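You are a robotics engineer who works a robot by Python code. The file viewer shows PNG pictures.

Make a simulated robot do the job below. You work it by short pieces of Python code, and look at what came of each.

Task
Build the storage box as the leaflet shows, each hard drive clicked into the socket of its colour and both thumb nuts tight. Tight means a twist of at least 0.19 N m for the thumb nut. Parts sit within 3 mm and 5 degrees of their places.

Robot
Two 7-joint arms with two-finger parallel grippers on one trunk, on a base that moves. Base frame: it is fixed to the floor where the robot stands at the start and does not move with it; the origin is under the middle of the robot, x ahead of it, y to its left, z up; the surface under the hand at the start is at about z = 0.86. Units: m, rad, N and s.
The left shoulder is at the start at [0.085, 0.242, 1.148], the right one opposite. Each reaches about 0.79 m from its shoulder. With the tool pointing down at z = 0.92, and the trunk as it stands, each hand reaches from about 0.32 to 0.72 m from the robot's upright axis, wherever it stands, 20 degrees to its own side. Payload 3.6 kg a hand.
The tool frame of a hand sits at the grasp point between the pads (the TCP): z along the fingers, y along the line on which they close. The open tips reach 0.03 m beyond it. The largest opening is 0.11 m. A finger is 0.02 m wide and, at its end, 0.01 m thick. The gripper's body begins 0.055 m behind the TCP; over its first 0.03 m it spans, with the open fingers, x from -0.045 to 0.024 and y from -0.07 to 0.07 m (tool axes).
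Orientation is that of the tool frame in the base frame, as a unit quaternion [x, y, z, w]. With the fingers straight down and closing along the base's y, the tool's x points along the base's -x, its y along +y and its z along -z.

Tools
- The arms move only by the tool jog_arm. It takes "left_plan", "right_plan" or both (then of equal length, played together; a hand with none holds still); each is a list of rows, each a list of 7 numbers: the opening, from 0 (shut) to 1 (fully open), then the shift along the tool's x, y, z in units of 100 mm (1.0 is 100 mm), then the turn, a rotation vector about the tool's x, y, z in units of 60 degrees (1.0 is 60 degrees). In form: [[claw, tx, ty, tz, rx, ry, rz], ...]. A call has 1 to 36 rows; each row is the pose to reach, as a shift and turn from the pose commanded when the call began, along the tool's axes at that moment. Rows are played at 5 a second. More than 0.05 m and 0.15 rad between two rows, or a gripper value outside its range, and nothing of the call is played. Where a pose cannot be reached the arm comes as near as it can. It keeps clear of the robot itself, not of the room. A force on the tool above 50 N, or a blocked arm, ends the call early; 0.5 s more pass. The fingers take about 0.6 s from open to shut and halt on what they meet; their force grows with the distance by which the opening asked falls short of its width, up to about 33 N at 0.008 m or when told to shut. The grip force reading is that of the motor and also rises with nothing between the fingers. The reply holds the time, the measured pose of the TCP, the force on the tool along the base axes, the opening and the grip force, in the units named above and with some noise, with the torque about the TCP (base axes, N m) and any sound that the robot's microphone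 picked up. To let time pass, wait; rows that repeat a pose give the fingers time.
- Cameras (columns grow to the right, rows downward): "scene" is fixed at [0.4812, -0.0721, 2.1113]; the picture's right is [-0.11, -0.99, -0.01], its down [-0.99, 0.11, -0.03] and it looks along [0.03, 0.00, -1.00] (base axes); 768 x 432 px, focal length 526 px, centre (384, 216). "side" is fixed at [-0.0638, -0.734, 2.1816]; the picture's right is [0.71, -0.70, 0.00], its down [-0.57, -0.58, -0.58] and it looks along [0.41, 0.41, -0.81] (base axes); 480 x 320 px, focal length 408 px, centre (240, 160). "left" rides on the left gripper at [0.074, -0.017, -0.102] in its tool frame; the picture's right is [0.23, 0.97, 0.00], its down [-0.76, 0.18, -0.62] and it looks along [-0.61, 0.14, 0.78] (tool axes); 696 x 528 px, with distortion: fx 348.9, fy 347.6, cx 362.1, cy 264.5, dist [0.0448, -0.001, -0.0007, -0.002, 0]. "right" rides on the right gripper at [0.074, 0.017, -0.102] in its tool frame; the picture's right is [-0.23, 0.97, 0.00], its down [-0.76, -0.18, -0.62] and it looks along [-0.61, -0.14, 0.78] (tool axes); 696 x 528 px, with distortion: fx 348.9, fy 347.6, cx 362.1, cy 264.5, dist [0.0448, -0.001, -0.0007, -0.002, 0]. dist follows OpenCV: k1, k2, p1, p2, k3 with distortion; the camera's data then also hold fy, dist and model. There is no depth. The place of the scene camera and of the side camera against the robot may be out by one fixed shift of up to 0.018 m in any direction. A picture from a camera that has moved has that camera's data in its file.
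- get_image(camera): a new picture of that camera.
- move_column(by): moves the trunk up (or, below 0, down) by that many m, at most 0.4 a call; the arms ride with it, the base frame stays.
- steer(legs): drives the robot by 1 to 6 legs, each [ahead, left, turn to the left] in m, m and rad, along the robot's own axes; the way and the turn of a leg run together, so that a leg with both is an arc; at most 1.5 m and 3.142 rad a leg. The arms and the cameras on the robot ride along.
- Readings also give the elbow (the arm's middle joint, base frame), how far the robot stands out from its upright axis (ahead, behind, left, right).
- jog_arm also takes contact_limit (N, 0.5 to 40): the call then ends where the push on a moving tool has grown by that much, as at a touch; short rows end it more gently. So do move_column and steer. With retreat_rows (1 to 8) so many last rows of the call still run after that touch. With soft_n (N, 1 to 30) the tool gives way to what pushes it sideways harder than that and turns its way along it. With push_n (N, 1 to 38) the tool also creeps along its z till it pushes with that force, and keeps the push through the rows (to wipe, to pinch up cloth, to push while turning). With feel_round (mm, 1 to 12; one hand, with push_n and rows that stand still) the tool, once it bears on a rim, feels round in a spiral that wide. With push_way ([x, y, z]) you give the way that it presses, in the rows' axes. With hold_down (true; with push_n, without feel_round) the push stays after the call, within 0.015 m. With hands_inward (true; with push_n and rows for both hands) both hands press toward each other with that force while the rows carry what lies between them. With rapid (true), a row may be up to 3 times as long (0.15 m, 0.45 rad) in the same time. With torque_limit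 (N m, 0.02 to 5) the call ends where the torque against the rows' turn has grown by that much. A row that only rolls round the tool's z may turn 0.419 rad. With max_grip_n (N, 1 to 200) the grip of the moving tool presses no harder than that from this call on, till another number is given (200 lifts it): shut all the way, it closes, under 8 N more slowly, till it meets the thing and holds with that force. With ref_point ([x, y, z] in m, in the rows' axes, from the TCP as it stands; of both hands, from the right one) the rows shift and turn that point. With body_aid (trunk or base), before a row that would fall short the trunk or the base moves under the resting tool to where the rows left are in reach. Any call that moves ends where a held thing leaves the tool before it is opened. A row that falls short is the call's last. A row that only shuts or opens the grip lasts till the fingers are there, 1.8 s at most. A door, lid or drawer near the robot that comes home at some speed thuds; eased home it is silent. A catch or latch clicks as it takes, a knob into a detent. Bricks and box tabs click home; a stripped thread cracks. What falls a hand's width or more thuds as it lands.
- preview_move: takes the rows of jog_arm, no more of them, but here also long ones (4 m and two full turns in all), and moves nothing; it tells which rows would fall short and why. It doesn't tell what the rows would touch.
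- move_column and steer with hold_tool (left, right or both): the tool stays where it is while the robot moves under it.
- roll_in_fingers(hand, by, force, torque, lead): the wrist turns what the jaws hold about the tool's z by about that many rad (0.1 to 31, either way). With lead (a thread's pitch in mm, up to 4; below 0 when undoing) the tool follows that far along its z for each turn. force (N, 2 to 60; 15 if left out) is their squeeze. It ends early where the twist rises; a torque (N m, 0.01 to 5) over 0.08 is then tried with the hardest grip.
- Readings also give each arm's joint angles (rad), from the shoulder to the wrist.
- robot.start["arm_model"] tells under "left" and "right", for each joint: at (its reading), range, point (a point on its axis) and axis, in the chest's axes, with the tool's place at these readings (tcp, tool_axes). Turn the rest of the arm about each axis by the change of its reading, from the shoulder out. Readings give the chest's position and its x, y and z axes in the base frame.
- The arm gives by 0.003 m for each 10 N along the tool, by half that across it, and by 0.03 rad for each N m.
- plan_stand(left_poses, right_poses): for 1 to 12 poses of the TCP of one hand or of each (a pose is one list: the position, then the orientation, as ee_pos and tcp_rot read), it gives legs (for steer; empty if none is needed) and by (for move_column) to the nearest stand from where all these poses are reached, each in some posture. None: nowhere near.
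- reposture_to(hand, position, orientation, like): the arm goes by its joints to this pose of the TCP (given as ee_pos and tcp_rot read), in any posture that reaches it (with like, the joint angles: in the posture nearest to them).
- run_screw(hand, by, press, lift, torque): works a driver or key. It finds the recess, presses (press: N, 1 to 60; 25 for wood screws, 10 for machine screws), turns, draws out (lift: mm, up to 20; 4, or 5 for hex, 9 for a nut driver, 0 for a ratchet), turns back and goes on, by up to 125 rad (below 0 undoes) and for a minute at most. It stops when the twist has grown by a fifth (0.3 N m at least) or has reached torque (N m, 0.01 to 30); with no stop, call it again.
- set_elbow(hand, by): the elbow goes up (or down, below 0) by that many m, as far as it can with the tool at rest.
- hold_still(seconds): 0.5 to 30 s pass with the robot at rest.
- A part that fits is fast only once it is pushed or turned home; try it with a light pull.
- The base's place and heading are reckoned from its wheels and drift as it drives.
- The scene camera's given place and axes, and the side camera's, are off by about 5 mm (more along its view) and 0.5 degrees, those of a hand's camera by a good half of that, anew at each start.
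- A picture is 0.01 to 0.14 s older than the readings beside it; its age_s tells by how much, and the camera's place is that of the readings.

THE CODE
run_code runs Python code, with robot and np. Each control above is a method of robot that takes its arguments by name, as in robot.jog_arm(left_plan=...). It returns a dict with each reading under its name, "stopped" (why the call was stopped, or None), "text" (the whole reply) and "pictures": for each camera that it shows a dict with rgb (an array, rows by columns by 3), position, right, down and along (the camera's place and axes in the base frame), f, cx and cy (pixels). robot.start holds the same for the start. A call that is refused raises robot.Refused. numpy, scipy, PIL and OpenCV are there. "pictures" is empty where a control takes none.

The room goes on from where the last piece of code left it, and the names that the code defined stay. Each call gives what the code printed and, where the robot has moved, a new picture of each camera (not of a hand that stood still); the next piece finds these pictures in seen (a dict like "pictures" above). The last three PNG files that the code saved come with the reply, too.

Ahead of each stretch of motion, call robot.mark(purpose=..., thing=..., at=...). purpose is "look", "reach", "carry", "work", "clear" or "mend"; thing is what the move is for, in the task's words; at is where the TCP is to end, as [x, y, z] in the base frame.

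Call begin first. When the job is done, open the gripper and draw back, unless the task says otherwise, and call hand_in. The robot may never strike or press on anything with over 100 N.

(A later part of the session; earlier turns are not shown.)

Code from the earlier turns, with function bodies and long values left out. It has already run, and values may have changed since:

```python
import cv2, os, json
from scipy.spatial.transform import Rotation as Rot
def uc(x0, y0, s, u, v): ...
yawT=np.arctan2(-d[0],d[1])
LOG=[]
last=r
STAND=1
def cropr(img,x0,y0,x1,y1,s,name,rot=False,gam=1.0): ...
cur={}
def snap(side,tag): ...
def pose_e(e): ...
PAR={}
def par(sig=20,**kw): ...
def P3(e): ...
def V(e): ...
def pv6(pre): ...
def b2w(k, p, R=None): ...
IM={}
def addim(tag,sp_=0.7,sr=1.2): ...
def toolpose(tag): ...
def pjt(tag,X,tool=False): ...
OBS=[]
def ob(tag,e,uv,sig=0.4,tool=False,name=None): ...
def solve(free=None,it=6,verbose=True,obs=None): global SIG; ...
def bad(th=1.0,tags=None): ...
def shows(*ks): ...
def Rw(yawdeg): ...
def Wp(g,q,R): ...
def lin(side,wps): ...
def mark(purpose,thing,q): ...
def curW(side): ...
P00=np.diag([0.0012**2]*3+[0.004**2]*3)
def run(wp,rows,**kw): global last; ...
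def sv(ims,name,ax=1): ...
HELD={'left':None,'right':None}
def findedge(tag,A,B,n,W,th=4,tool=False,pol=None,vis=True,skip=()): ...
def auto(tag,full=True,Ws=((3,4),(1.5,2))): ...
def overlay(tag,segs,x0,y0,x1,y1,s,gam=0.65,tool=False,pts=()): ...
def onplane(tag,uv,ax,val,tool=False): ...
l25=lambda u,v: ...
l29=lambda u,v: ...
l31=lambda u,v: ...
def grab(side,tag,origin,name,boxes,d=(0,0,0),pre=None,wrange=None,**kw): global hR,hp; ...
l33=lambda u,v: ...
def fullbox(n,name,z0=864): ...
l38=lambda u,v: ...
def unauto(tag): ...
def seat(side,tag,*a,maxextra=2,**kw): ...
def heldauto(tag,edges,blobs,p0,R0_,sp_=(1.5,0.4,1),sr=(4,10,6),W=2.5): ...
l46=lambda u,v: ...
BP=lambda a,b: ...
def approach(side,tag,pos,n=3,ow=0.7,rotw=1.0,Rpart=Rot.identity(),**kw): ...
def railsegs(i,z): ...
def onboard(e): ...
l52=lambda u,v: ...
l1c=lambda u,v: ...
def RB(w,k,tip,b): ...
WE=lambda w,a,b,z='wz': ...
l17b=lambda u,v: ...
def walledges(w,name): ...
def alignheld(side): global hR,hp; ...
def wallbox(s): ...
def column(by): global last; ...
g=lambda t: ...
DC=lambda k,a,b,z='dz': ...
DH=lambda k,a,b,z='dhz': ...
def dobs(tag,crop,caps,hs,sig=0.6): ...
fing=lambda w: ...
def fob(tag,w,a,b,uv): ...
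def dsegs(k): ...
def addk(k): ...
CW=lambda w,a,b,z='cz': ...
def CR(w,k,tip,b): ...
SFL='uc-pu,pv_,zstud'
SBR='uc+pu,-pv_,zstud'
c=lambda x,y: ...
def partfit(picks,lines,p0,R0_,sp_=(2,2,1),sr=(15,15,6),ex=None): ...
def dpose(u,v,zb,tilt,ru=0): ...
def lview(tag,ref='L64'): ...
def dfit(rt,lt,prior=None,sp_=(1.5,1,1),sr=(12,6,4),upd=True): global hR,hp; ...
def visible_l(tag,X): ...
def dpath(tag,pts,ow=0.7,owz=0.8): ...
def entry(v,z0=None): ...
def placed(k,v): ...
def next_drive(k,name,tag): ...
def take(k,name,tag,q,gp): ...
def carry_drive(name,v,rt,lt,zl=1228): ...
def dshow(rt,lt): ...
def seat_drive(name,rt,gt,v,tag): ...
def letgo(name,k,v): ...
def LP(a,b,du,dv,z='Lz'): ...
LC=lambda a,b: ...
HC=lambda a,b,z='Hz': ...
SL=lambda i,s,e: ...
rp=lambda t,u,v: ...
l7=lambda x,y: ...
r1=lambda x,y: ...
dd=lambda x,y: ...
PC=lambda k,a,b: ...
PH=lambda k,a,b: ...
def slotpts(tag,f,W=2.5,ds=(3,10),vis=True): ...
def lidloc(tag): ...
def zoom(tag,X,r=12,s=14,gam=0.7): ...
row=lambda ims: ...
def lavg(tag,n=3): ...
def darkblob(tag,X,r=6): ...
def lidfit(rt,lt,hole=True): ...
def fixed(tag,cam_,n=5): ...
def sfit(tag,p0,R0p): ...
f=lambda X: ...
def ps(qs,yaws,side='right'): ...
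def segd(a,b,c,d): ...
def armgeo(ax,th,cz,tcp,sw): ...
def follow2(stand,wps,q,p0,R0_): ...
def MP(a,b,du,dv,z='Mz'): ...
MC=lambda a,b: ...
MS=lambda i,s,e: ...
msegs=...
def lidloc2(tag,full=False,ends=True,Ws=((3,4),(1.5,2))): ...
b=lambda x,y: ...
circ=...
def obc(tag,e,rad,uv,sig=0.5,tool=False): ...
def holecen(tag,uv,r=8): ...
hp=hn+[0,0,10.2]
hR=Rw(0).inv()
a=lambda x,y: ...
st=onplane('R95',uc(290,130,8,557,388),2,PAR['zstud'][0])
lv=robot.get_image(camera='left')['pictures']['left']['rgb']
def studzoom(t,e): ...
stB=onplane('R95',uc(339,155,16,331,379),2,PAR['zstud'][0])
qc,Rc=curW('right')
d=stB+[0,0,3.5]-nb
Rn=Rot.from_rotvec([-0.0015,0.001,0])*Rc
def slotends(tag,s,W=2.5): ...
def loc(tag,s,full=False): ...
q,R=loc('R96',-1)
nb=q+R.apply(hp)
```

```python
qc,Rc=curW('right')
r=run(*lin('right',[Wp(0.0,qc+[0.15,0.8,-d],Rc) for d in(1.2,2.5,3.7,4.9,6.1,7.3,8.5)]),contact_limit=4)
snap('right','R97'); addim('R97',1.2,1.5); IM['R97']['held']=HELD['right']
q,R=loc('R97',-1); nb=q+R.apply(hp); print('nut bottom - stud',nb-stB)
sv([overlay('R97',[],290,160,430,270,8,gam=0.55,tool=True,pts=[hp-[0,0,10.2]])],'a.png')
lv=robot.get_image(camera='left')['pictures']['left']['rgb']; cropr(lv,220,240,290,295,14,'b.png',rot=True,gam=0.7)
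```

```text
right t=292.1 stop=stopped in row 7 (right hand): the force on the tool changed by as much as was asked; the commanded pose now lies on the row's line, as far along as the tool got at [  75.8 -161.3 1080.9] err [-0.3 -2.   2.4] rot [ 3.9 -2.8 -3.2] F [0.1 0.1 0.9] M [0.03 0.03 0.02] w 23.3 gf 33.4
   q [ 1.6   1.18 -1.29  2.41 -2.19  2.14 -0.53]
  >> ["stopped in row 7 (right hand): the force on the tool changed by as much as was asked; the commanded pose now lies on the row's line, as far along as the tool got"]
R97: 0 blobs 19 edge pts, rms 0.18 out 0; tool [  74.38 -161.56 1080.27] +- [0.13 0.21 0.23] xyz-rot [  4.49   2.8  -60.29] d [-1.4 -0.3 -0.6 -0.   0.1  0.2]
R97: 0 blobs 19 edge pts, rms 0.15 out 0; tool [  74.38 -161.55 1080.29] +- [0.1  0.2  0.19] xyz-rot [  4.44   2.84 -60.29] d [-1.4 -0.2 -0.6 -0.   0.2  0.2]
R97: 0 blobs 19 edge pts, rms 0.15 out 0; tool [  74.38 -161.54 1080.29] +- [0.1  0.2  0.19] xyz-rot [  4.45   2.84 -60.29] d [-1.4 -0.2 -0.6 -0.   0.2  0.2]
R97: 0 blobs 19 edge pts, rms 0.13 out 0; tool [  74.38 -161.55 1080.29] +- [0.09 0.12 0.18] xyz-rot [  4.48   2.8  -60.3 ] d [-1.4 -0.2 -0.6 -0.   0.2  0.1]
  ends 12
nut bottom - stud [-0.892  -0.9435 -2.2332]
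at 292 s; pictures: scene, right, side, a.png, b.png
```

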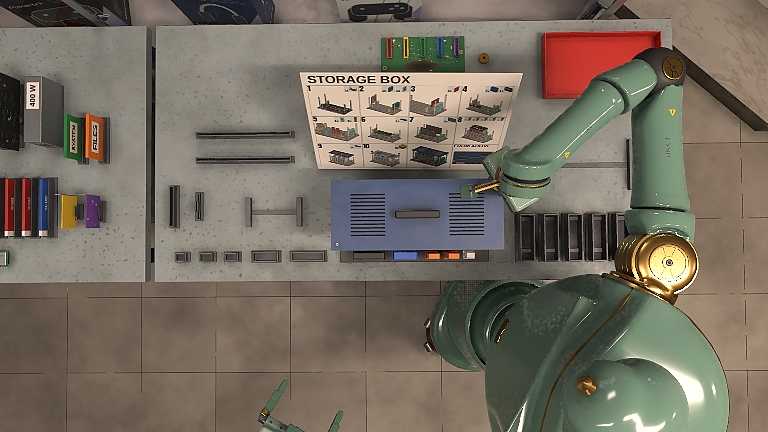

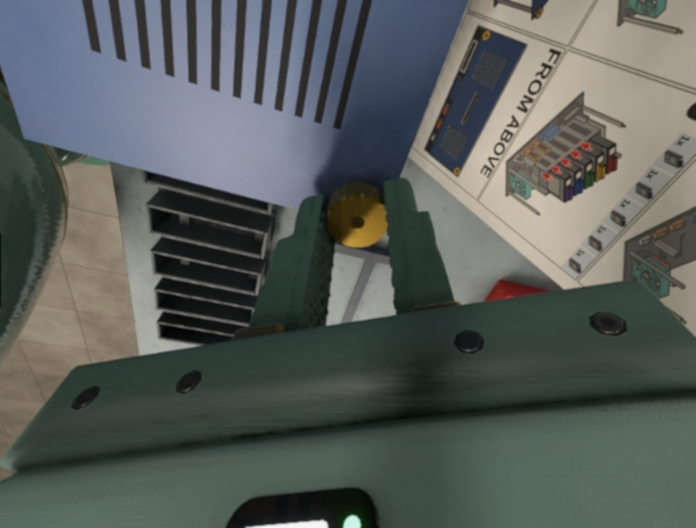

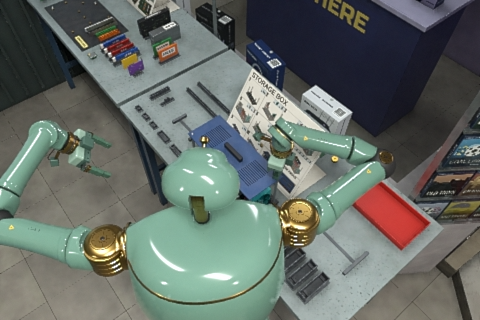

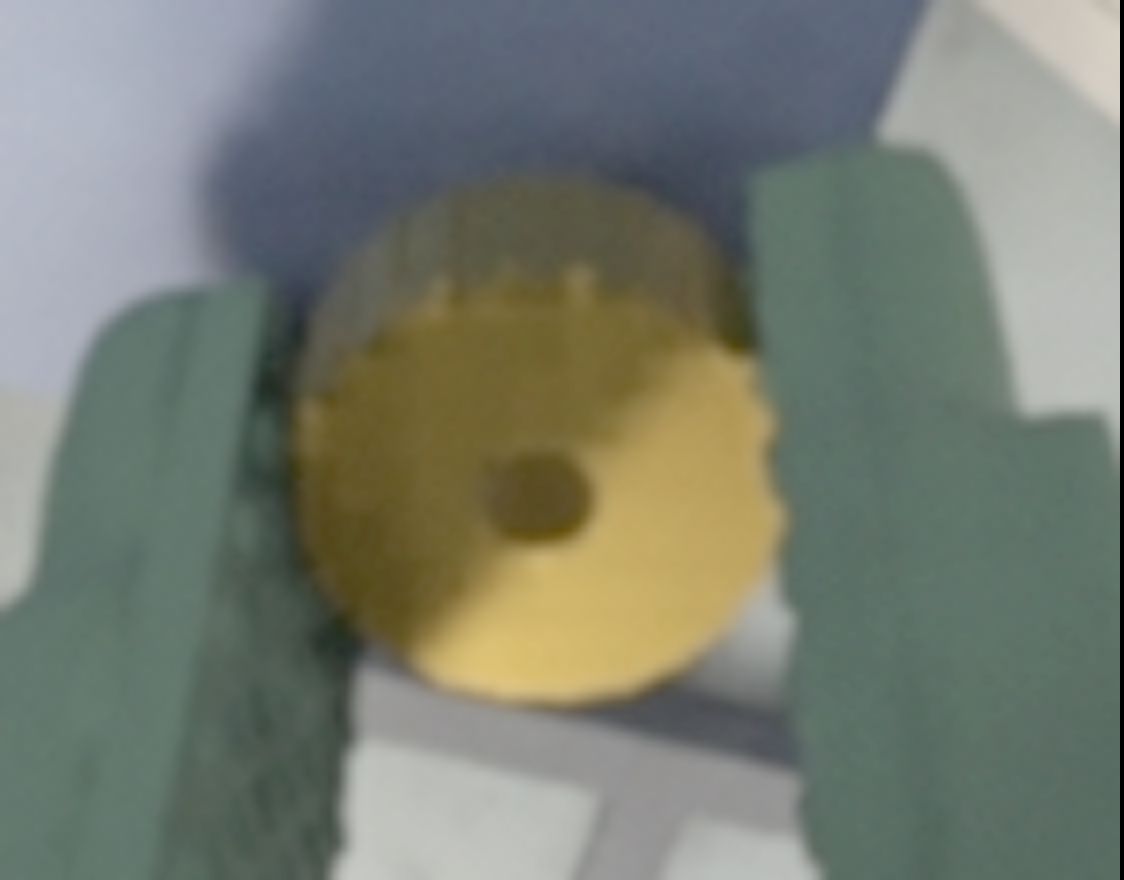

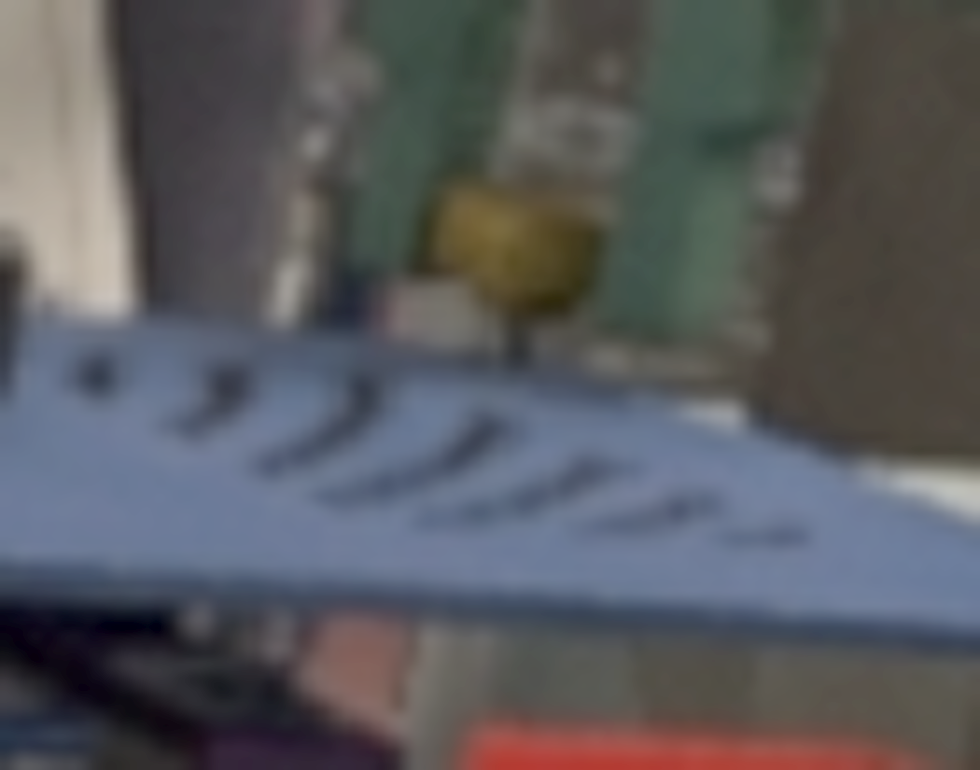

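```python
par(6,nzb=862,nz=872)
for o in OBS:
    if o['name']=='circ' and o['P'][2].d=={} and abs(o['P'][2].c-860)<1e-6: o['P']=[o['P'][0],o['P'][1],P3('0,0,nzb')[2]]
OBS[:]=[o for o in OBS if not(o['tag']=='S' and o['name'].startswith('n') and o['name'].endswith('nz'))]
def cen(tag,uv,r=2.2):
    g=IM[tag]['rgb'].astype(float)[...,:2].mean(2)
    for _ in range(4):
        x0,y0=np.round(uv).astype(int); yy,xx=np.mgrid[y0-3:y0+4,x0-3:x0+4]; p=g[yy,xx]; rr=np.hypot(xx-uv[0],yy-uv[1]); bg=np.median(p[(rr>2.3)&(rr<3.6)]); w=np.maximum(bg-p,0)*(rr<r); uv=np.array([(w*xx).sum(),(w*yy).sum()])/w.sum()
    return uv
for n_,p in(('n1',(391.5,-169.3)),('n2',(402.7,-240.2))):
    uv=cen('S89',pjt('S',[*p,874.])[0]); print(uv,onplane('S',uv,2,874)); ob('S',f'{n_}u,{n_}v,nz',uv,0.1)
ob('R94','n1u,n1v,nz',holecen('R94',np.array([162.,163.]),11),0.35)
solve(); shows('n1u','n1v','n2u','n2v','nz','nzb','nr','st3x','st3y','st3t'); bad(0.7,['R92','R93','R94'])
print([(o['tag'],round(o['res'],2)) for o in OBS if o['name'] in('n1u,n1v,nz','n2u,n2v,nz')])
for t in('R92','R93','R94'): print(t,toolpose(t)[0],pv6(f'im{t}_'))
ims=np.mean([robot.get_image(camera='left')['pictures']['left']['rgb'].astype(float) for _ in range(10)],0).astype(np.uint8); cropr(ims,235,252,275,285,28,'b.png',rot=True,gam=0.7)
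sv([cv2.resize(IM['L61']['rgb'][105:150,470:515],None,fx=14,fy=14,interpolation=cv2.INTER_CUBIC),cv2.resize(IM['R97']['rgb'][0:45,640:696],None,fx=12,fy=12,interpolation=cv2.INTER_CUBIC)],'a.png')
```

```text
[483.5182  57.1554] [ 390.7194 -169.1356  874.    ]
[513.5455  52.0746] [ 401.8877 -240.0176  874.    ]
n 2658 cost 1009.9 last step 0.005
n1u=391.06(0.40), n1v=-169.29(0.36), n2u=402.01(0.41), n2v=-240.18(0.39), nz=875.78(0.65), nzb=866.40(0.74), nr=12.45(0.07), st3x=-10.85(0.45), st3y=13.64(0.40), st3t=14.71(0.98)
[('R92', 'n1u,n1v,nz', np.float64(0.7)), ('R92', 'circ', np.float64(0.9)), ('R92', 'circ', np.float64(1.6)), ('R92', 'circ', np.float64(-0.9)), ('R92', 'circ', np.float64(-1.0)), ('R92', 'circ', np.float64(1.3)), ('R92', 'circ', np.float64(1.0)), ('R92', 'circ', np.float64(0.9)), ('R93', 'n1u,n1v,nz', np.float64(-0.8)), ('R93', 'circ', np.float64(-0.7)), ('R93', 'circ', np.float64(-1.4))]
[('R92', np.float64(-0.1)), ('R92', np.float64(0.27)), ('R92', np.float64(0.71)), ('R92', np.float64(-0.26)), ('D', np.float64(0.12)), ('D', np.float64(0.03)), ('D', np.float64(-0.09)), ('D', np.float64(0.13)), ('R93', np.float64(-0.25)), ('R93', np.float64(0.0)), ('R93', np.float64(0.44)), ('R93', np.float64(-0.79)), ('S', np.float64(0.01)), ('S', np.float64(-0.04)), ('S', np.float64(0.01)), ('S', np.float64(0.05)), ('R94', np.float64(0.03)), ('R94', np.float64(-0.04))]
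R92 [ 401.1926 -237.3112  899.8055] [ 0.0096 -0.1933 -0.1906  0.1984 -0.1696  0.2053]
R93 [ 401.384  -242.0436  892.0363] [-0.0913  0.9373  0.4432  0.1349 -0.0182  0.0293]
R94 [ 399.8917 -240.8024  891.4231] [ 0.4067 -0.1347 -0.3076 -0.0708 -0.0267 -0.082 ]
at 292 s; pictures: b.png, a.png
```

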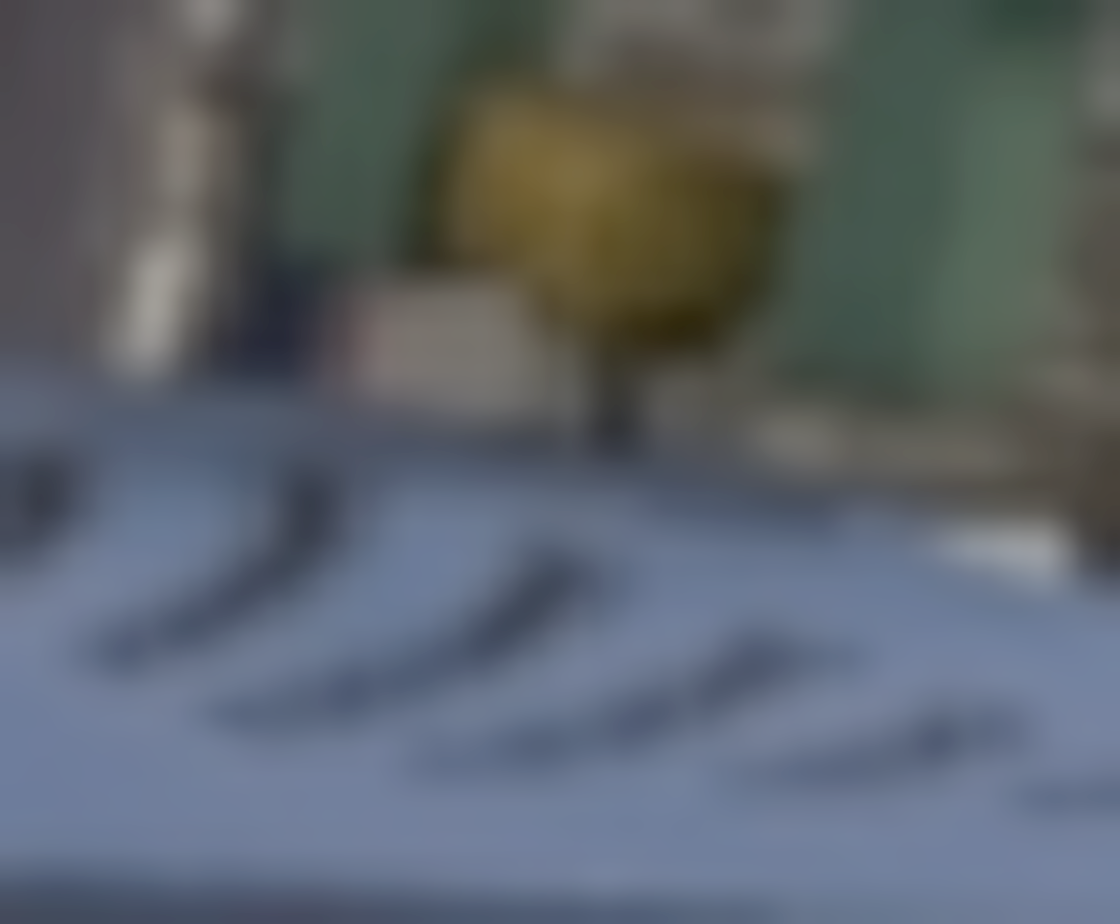

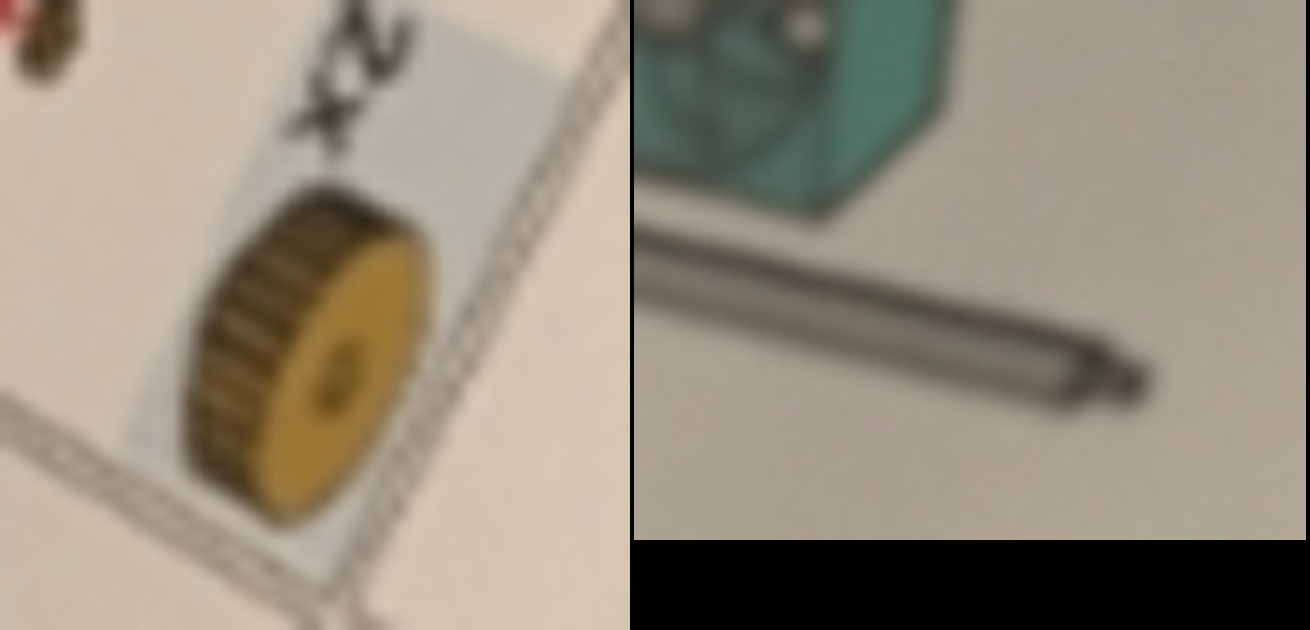

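```python
NH=15.2
hn=onplane('R94',uc(290,160,9,607,561),2,31.4-NH,tool=True); hp=hn+[0,0,NH]; print(hp); HELD['right']=(hp,hR,[((0,0,10),(11,11,5.1))])
q,R=loc('R97',-1); d=stB-(q+R.apply(hp)); print('to stud',d)
qc,Rc=curW('right'); print(qc,q); dxy=np.array([d[0],d[1],0])*0.85
r=run(*lin('right',[Wp(0.0,qc+dxy*f_+[0,0,-z],Rc) for f_,z in((0.35,0),(0.7,0.2),(1,0.6),(1,1.6),(1,2.6),(1,3.6))]),contact_limit=4)
snap('right','R98'); addim('R98',1.2,1.5); IM['R98']['held']=HELD['right']
q,R=loc('R98',-1); nb=q+R.apply(hp); print('nut bottom - stud',nb-stB)
sv([overlay('R98',[],290,160,430,270,8,gam=0.55,tool=True,pts=[hn])],'a.png')
def lcrop(name='b.png',x0=235,y0=252,x1=275,y1=285,s=24):
    ims=np.mean([robot.get_image(camera='left')['pictures']['left']['rgb'].astype(float) for _ in range(6)],0).astype(np.uint8); cropr(ims,x0,y0,x1,y1,s,name,rot=True,gam=0.7)
lcrop()
```

```text
[ 1.1544 -0.1526 31.4   ]
R97: 0 blobs 19 edge pts, rms 0.13 out 0; tool [  74.3  -161.41 1080.33] +- [0.09 0.12 0.18] xyz-rot [  4.59   2.75 -60.32] d [-0.  -0.2 -0.5 -0.   0.   0.1]
R97: 0 blobs 19 edge pts, rms 0.13 out 0; tool [  74.3  -161.41 1080.33] +- [0.09 0.12 0.18] xyz-rot [  4.59   2.75 -60.32] d [-0.  -0.2 -0.5 -0.   0.   0.1]
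R97: 0 blobs 19 edge pts, rms 0.13 out 0; tool [  74.3  -161.41 1080.33] +- [0.09 0.12 0.18] xyz-rot [  4.58   2.75 -60.32] d [-0.  -0.2 -0.5 -0.   0.   0.1]
R97: 0 blobs 19 edge pts, rms 0.13 out 0; tool [  74.3  -161.41 1080.33] +- [0.09 0.12 0.18] xyz-rot [  4.58   2.75 -60.32] d [-0.  -0.2 -0.5 -0.   0.   0.1]
  ends 12
to stud [ 1.5777 -1.6655  2.1823]
[  74.3081 -161.1701 1080.8764] [  74.2977 -161.4148 1080.3312]
right t=293.6 stop=stopped in row 5 (right hand): the force on the tool changed by as much as was asked; the commanded pose now lies on the row's line, as far along as the tool got at [  76.7 -160.8 1081.6] err [1.1 1.8 4.3] rot [ 2.9 -1.9 -1.8] F [-0.8 -0.4  1.9] M [-0.    0.02 -0.01] w 23.3 gf 32.8
   q [ 1.6   1.18 -1.3   2.41 -2.19  2.14 -0.54]
  >> ["stopped in row 5 (right hand): the force on the tool changed by as much as was asked; the commanded pose now lies on the row's line, as far along as the tool got"]
R98: 0 blobs 18 edge pts, rms 0.13 out 0; tool [  76.37 -161.48 1080.41] +- [0.13 0.23 0.27] xyz-rot [  3.49   2.08 -60.24] d [-0.3 -0.7 -1.2 -0.1 -0.3  0.2]
R98: 0 blobs 18 edge pts, rms 0.10 out 0; tool [  76.39 -161.5  1080.37] +- [0.1  0.21 0.2 ] xyz-rot [  3.31   2.09 -60.24] d [-0.3 -0.7 -1.2 -0.2 -0.1  0.1]
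R98: 0 blobs 18 edge pts, rms 0.10 out 0; tool [  76.39 -161.5  1080.36] +- [0.1  0.21 0.2 ] xyz-rot [  3.31   2.09 -60.24] d [-0.3 -0.7 -1.2 -0.2 -0.1  0.1]
R98: 0 blobs 18 edge pts, rms 0.11 out 0; tool [  76.36 -161.6  1080.34] +- [0.09 0.13 0.19] xyz-rot [  3.5    2.11 -60.27] d [-0.3 -0.8 -1.3 -0.1 -0.2 -0.4]
  ends 12
nut bottom - stud [ 0.4654  1.4481 -2.1788]
at 294 s; pictures: scene, side, a.png, b.png
```

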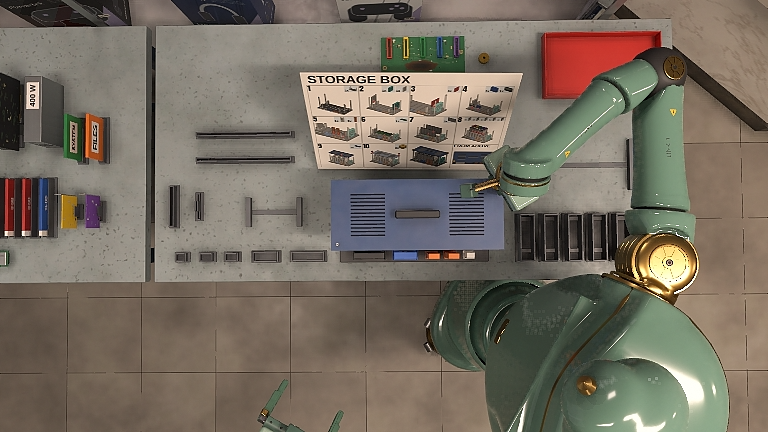

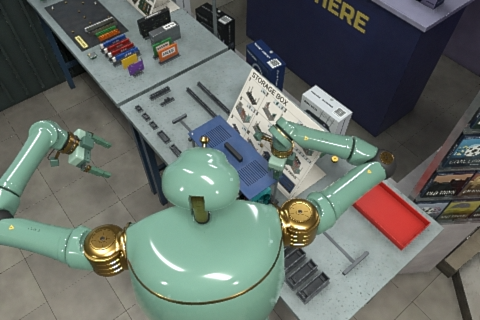

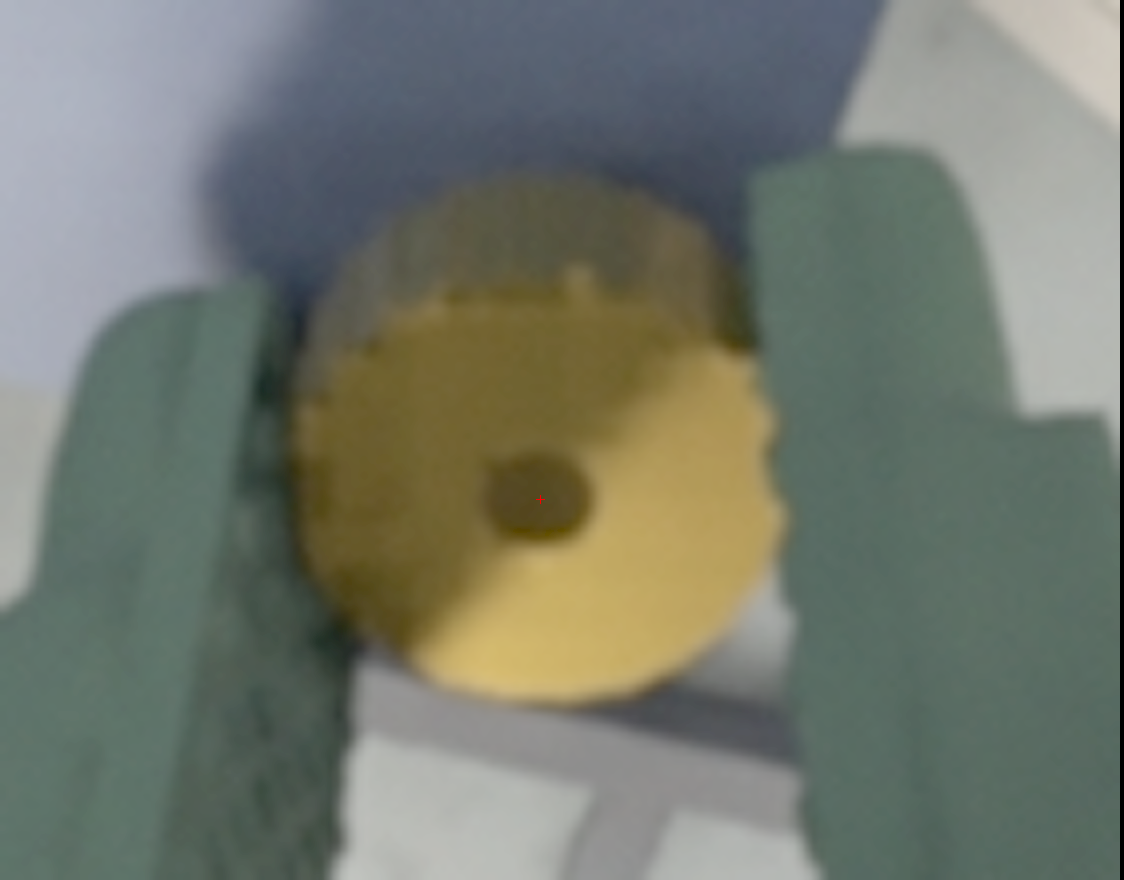

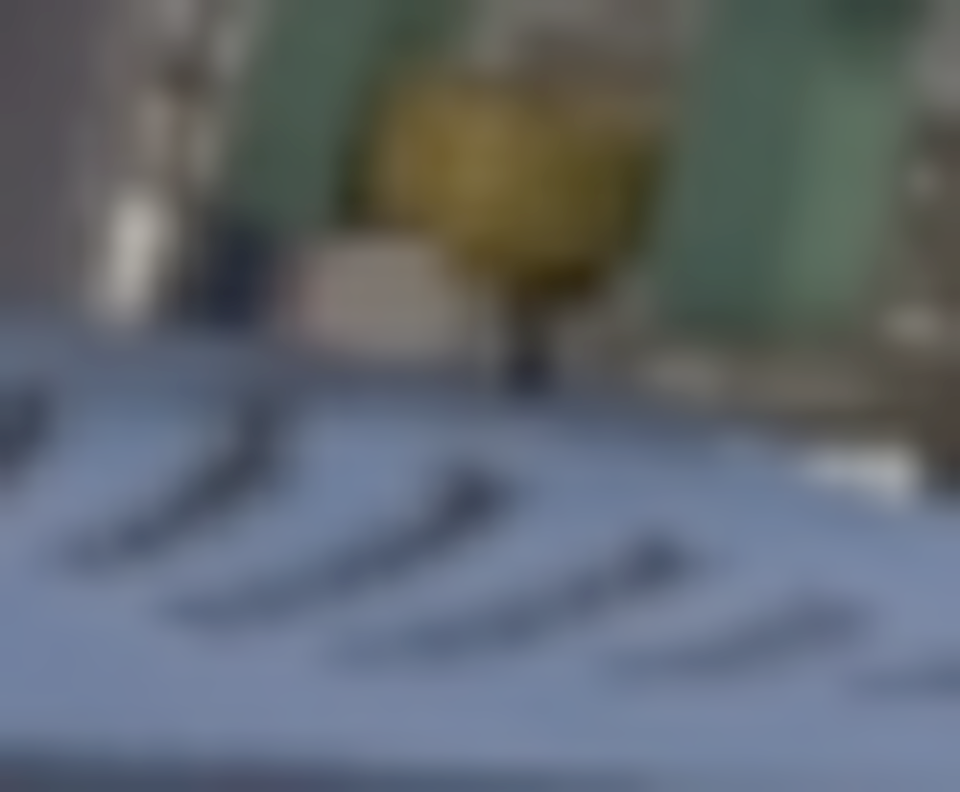

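```python
def after(r,side='right'):
    global last
    LOG.append(r); last=r; pic=robot.get_image(camera=side)['pictures'][side]; p,R=pose_e(dict(cam=side,p=pic,r=r)); q,RW=b2w(STAND,p,R); Tz=Rot.from_euler('z',-yawT)
    cur[side].update(p=p,R=R,g=r[side+'_width']/0.11,P=P00.copy())
    e=RW*Rw(0).inv(); print('t',r['time_s'],'at',q.round(1),'rot',np.round(e.as_euler('xyz')*[1000,1000,180/np.pi],1),'F',Tz.apply(r[side+'_wrist_force']).round(1),'M',Tz.apply(r[side+'_moment']).round(2),'w',r[side+'_width'],'gf',r[side+'_gripper_force'],'q',np.round(r[side+'_joint angles'],2))
    print('  >>',[l for l in r['text'].split('\n') if not any(l.startswith(k) for k in('time_s','left_','right_','trunk','robot x','stands','chest','left joints allow'))])
qc,Rc=curW('right'); sh=Rc.inv().apply([-0.3,-1.3,0])/100
rows=[[0,sh[0],sh[1],0,0,0,0]]+[[0,sh[0],sh[1],0,0,0,a/np.radians(60)] for a in np.cumsum([0.25]+[0.4]*7)]
mark('work','thumb nut',[75.2,-162,1073.7])
try:
    r=robot.jog_arm(right_plan=rows,push_n=4,torque_limit=0.15,ref_point=[0.0011,-0.0001,0.03]); after(r); cur['right']['g']=0.0
    snap('right','R99'); addim('R99',1.2,2); IM['R99']['held']=HELD['right']
    sv([overlay('R99',msegs,0,0,696,360,2,pts=[SBR])],'a.png'); lcrop()
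except robot.Refused as e: print('refused',e)
```

```text
t 295.9 at [  74.6 -160.2 1075.9] rot [  0.5  -3.4 124.7] F [ 0.7 -1.4  3. ] M [-0.08 -0.06  0.04] w 0.0236 gf 33.2 q [ 1.19  1.08 -0.85  2.41 -2.48  2.48  2.31]
  >> ["right joints allow a turn about the tool's z of: [0.873, -5.585]"]
at 296 s; pictures: scene, right, side, a.png, b.png
```

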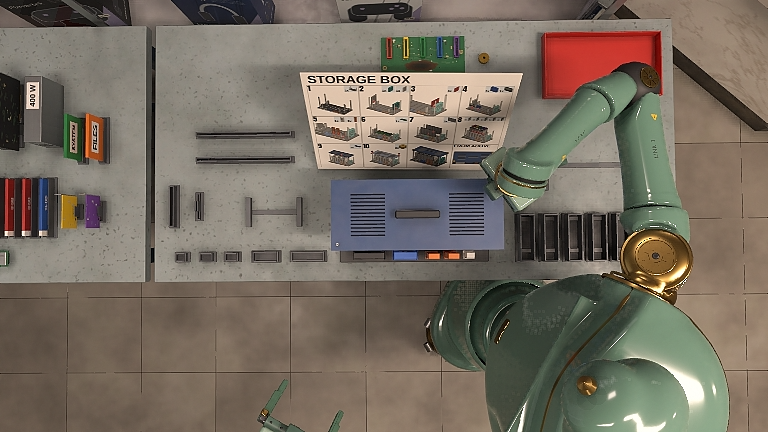

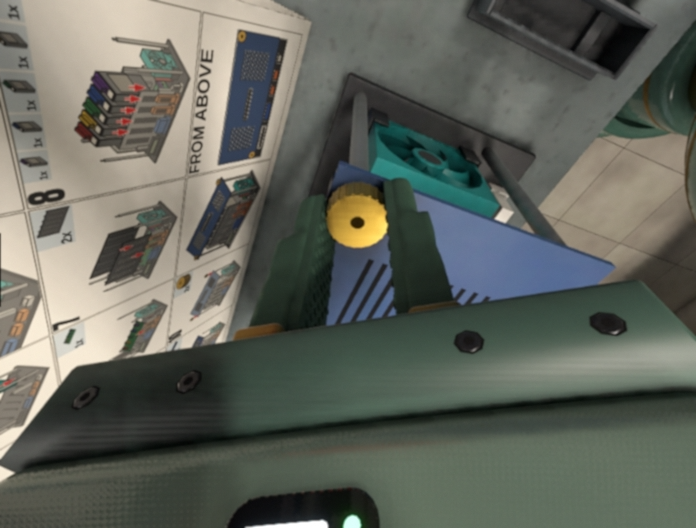

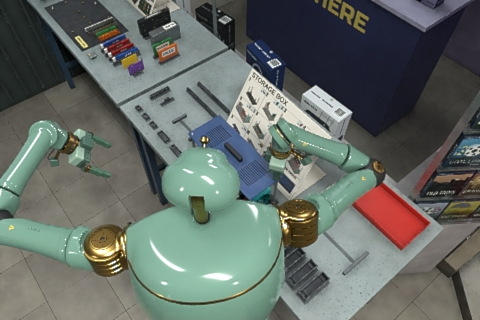

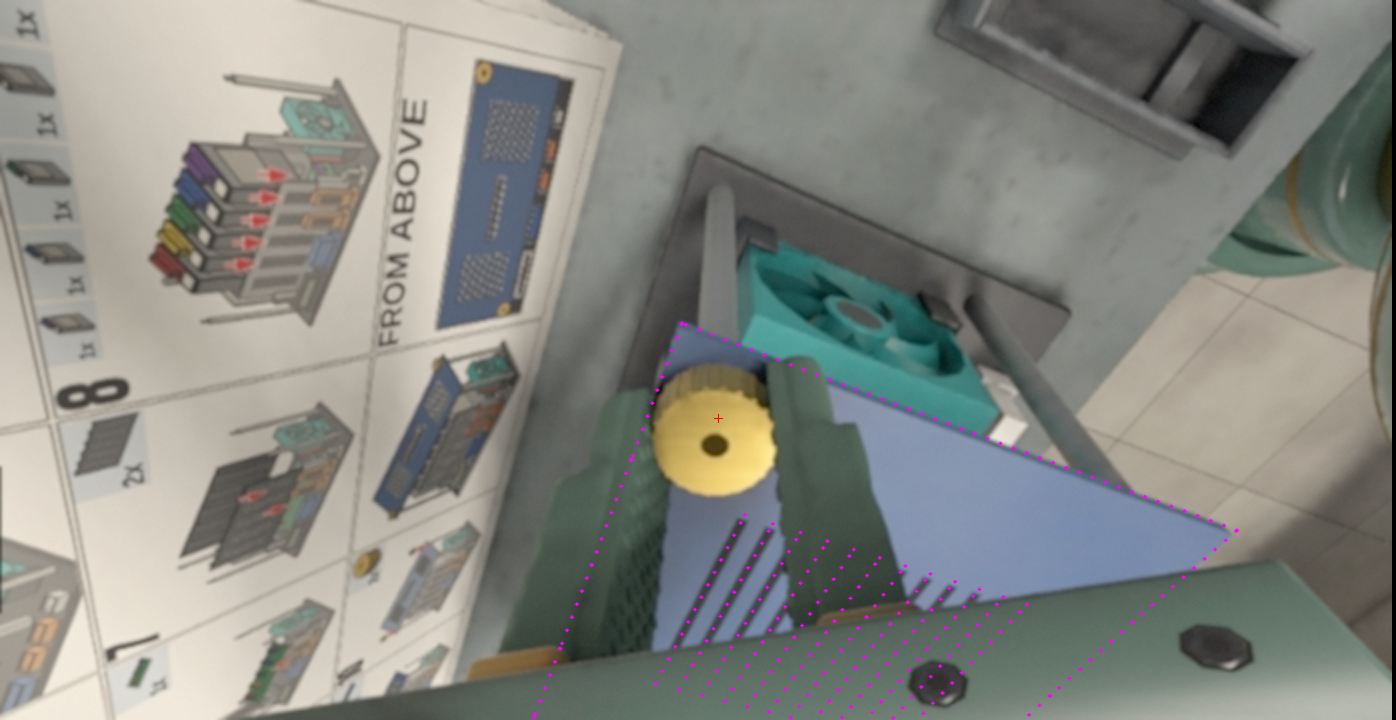

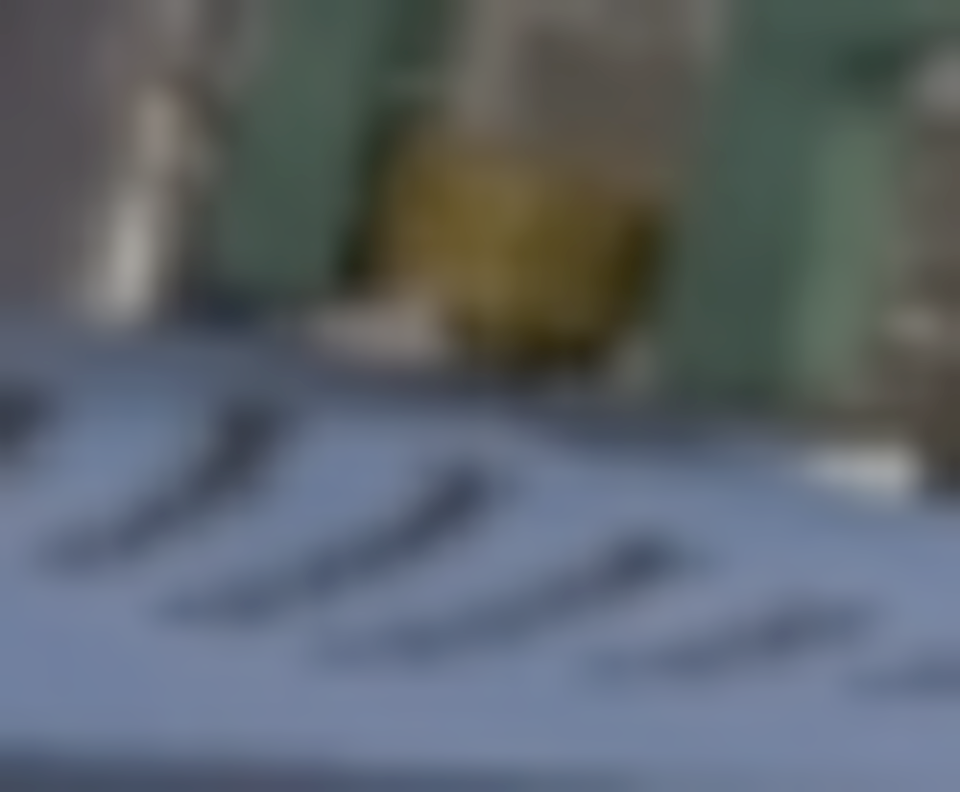

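```python
ob('R99','PU,-PV,zp',uc(0,0,2,702,148),0.8); ob('R99','-PU,-PV,zp',uc(0,0,2,1071,311),0.8); ob('R99',MC(1,-1),uc(0,0,2,683,323),0.8)
solve(lambda k:k.startswith('imR99'),it=4,obs=[o for o in OBS if o['tag']=='R99'])
q,R=loc('R99',-1); nb=q+R.apply(hp); print('nut bottom - stud',nb-stB,'gap',nb[2]-PAR['Mz'][0]); bad(0.8,['R99'])
uvh=holecen('R99',np.array([357,222.]),9); print(uvh,onplane('R99',uvh,2,16.2,tool=True))
sv([overlay('R99',msegs,280,130,480,330,5.5,pts=[SBR,nb+[0,0,NH]])],'a.png')
```

```text
n 6 cost 3.5 last step 0.028
R99: 0 blobs 11 edge pts, rms 1.28 out 8; tool [  74.37 -160.91 1077.1 ] +- [0.24 0.39 0.88] xyz-rot [  0.02  -2.89 124.87] d [-0.2 -0.7  1.2 -0.1 -0.6  2.6]
R99: 0 blobs 11 edge pts, rms 1.29 out 9; tool [  74.52 -160.73 1076.66] +- [0.24 0.37 0.83] xyz-rot [  0.35  -2.82 124.86] d [-0.1 -0.5  0.7 -0.4 -0.4  2.4]
R99: 0 blobs 11 edge pts, rms 1.29 out 10; tool [  74.45 -160.94 1076.38] +- [0.24 0.37 0.83] xyz-rot [  0.    -3.13 124.88] d [-0.2 -0.7  0.4  0.1 -0.5  2.7]
R99: 0 blobs 11 edge pts, rms 1.32 out 8; tool [  74.29 -160.65 1075.44] +- [0.23 0.35 0.74] xyz-rot [  0.15  -2.73 124.89] d [-0.3 -0.4 -0.5 -0.3 -0.6  3. ]
  ends 1
nut bottom - stud [-0.2311  0.5692 -7.0804] gap 1.6815111920927848
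[('R99', 'PU,-PV,zp', np.float64(-1.2)), ('R99', '-PU,-PV,zp', np.float64(1.8)), ('R99', '-PU,-PV,zp', np.float64(1.6)), ('R99', 'Mu+1*LU+0.175*Mt,Mv+-1*LV+', np.float64(-1.7)), ('R99', 'Mu+1*LU+0.175*Mt,Mv+-1*LV+', np.float64(0.9))]
[356.9559 222.2182] [ 1.01   -0.2054 16.2   ]
at 296 s; pictures: a.png
```

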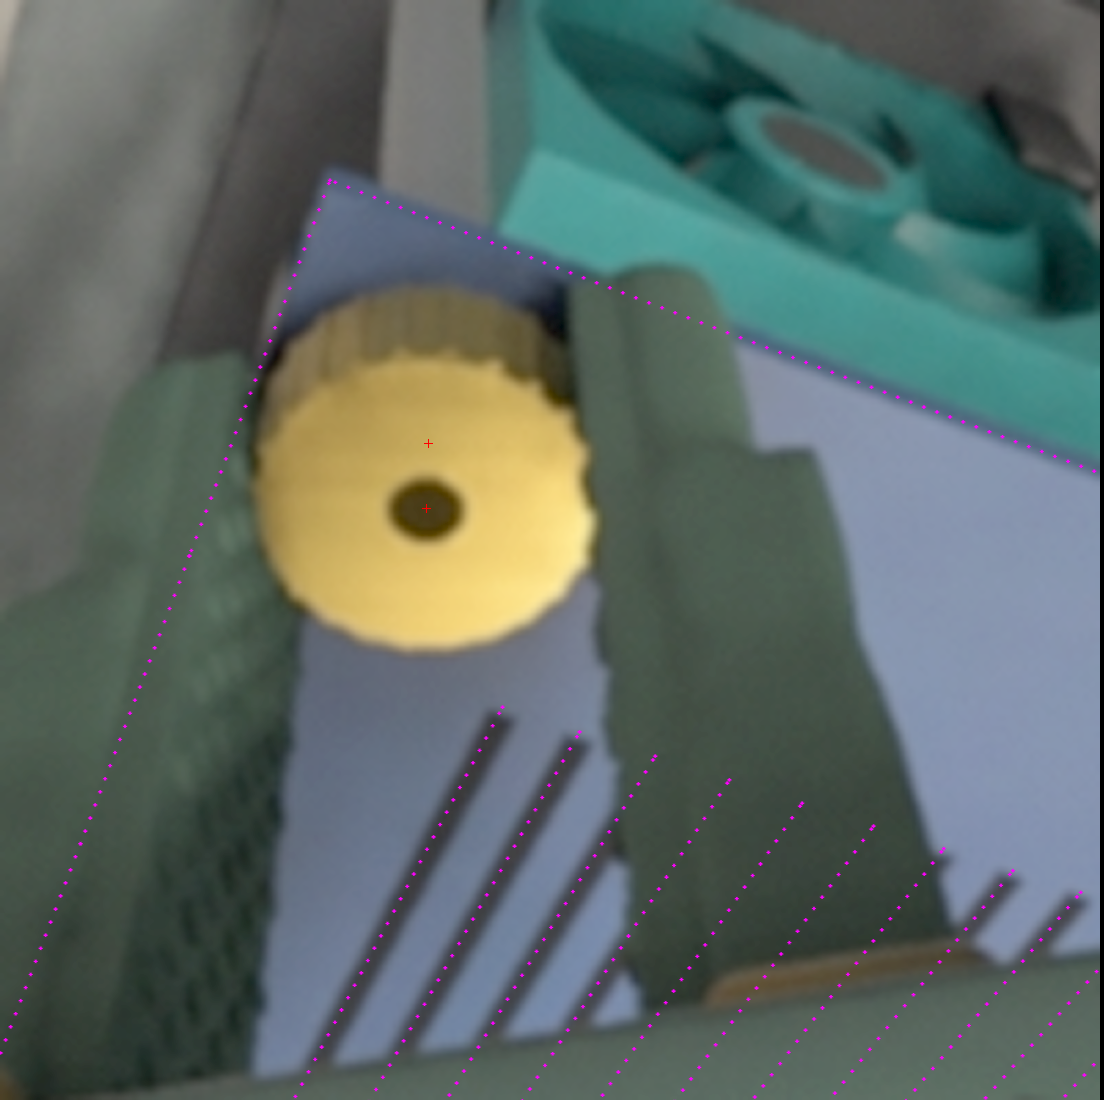

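```python
OBS[:]=[o for o in OBS if o['tag']!='R99']
r=robot.roll_in_fingers(hand='right',by=16,torque=0.27,lead=0.8); after(r); HELD['right']=None
snap('right','R100'); addim('R100',1.2,2); IM['R100']['held']=None
sv([overlay('R100',msegs,0,0,696,360,2,pts=[SBR])],'a.png'); lcrop()
```

```text
t 350.5 at [  75.  -161.4 1074.1] rot [-11.7  -8.8 107.4] F [-0.2  0.6 -0.7] M [-0.02  0.02  0.  ] w 0.0375 gf 0.0 q [ 1.19  1.09 -0.85  2.42 -2.48  2.46  2.62]
  >> ['fingers rolled: 16.005', 'strokes: 6']
at 351 s; pictures: scene, right, side, a.png, b.png
```

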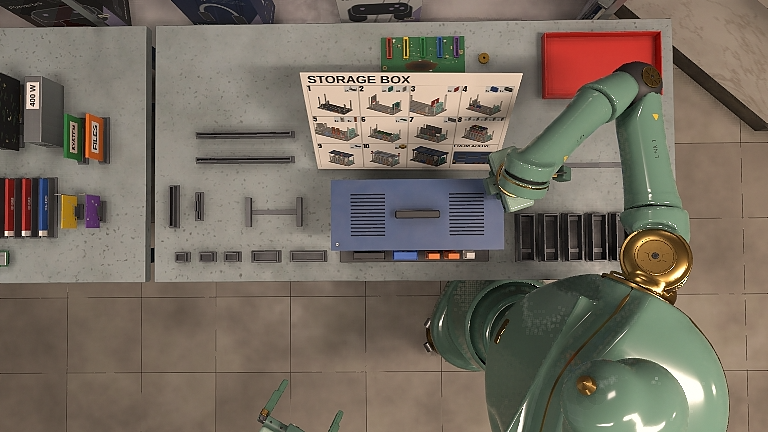

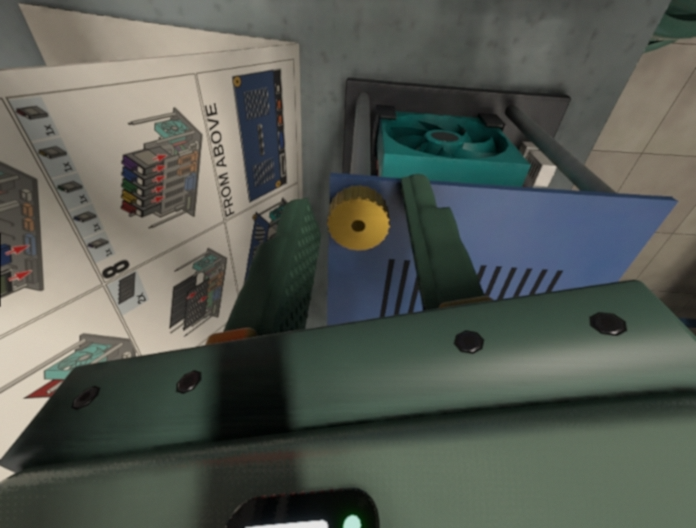

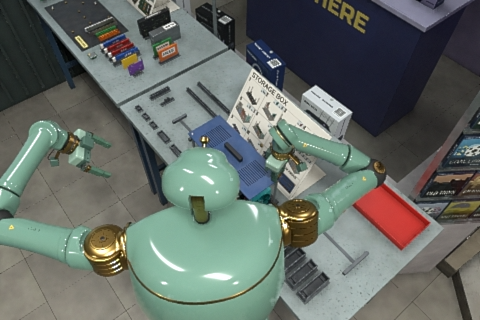

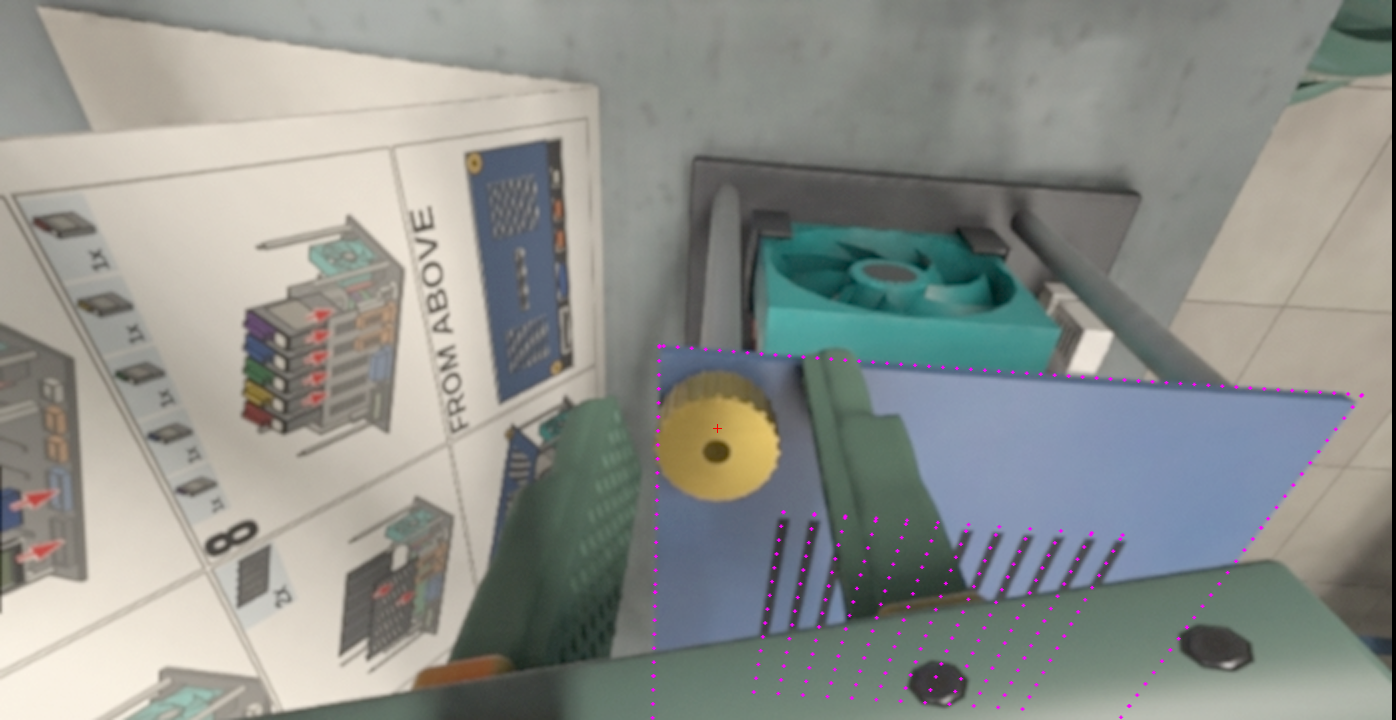

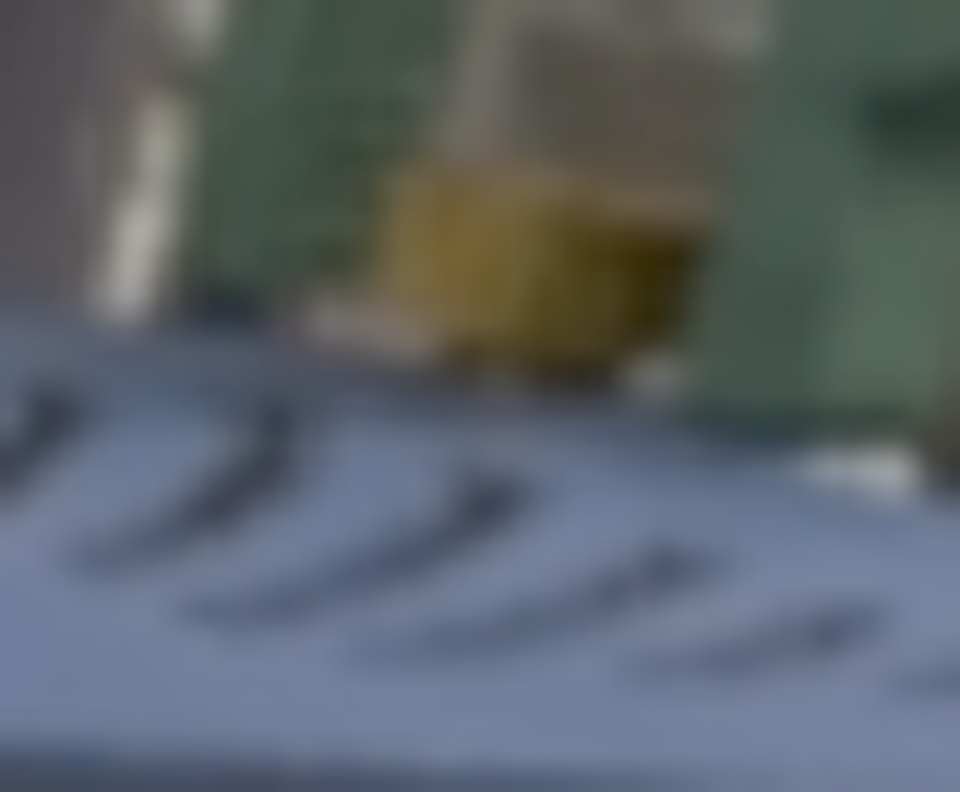

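```python
LB0=np.mean([robot.get_image(camera='left')['pictures']['left']['rgb'].astype(float) for _ in range(6)],0)
r=robot.roll_in_fingers(hand='right',by=9,torque=0.27,lead=0.8); after(r)
snap('right','R101'); addim('R101',1.2,2); IM['R101']['held']=None
sv([overlay('R101',msegs,0,0,696,360,2,pts=[SBR])],'a.png'); lcrop()
```

```text
t 395.7 at [  75.2 -162.3 1073.3] rot [ -6.7   3.2 154.2] F [-0.7  0.1 -0.9] M [0.01 0.01 0.  ] w 0.0371 gf 0.0 q [ 1.3   1.13 -0.99  2.42 -2.38  2.34  1.88]
  >> ['fingers rolled: 8.308', 'strokes: 5', 'stopped: it turns too hard, or the strokes slip, at about 0.24 N m']
at 396 s; pictures: scene, right, side, a.png, b.png
```

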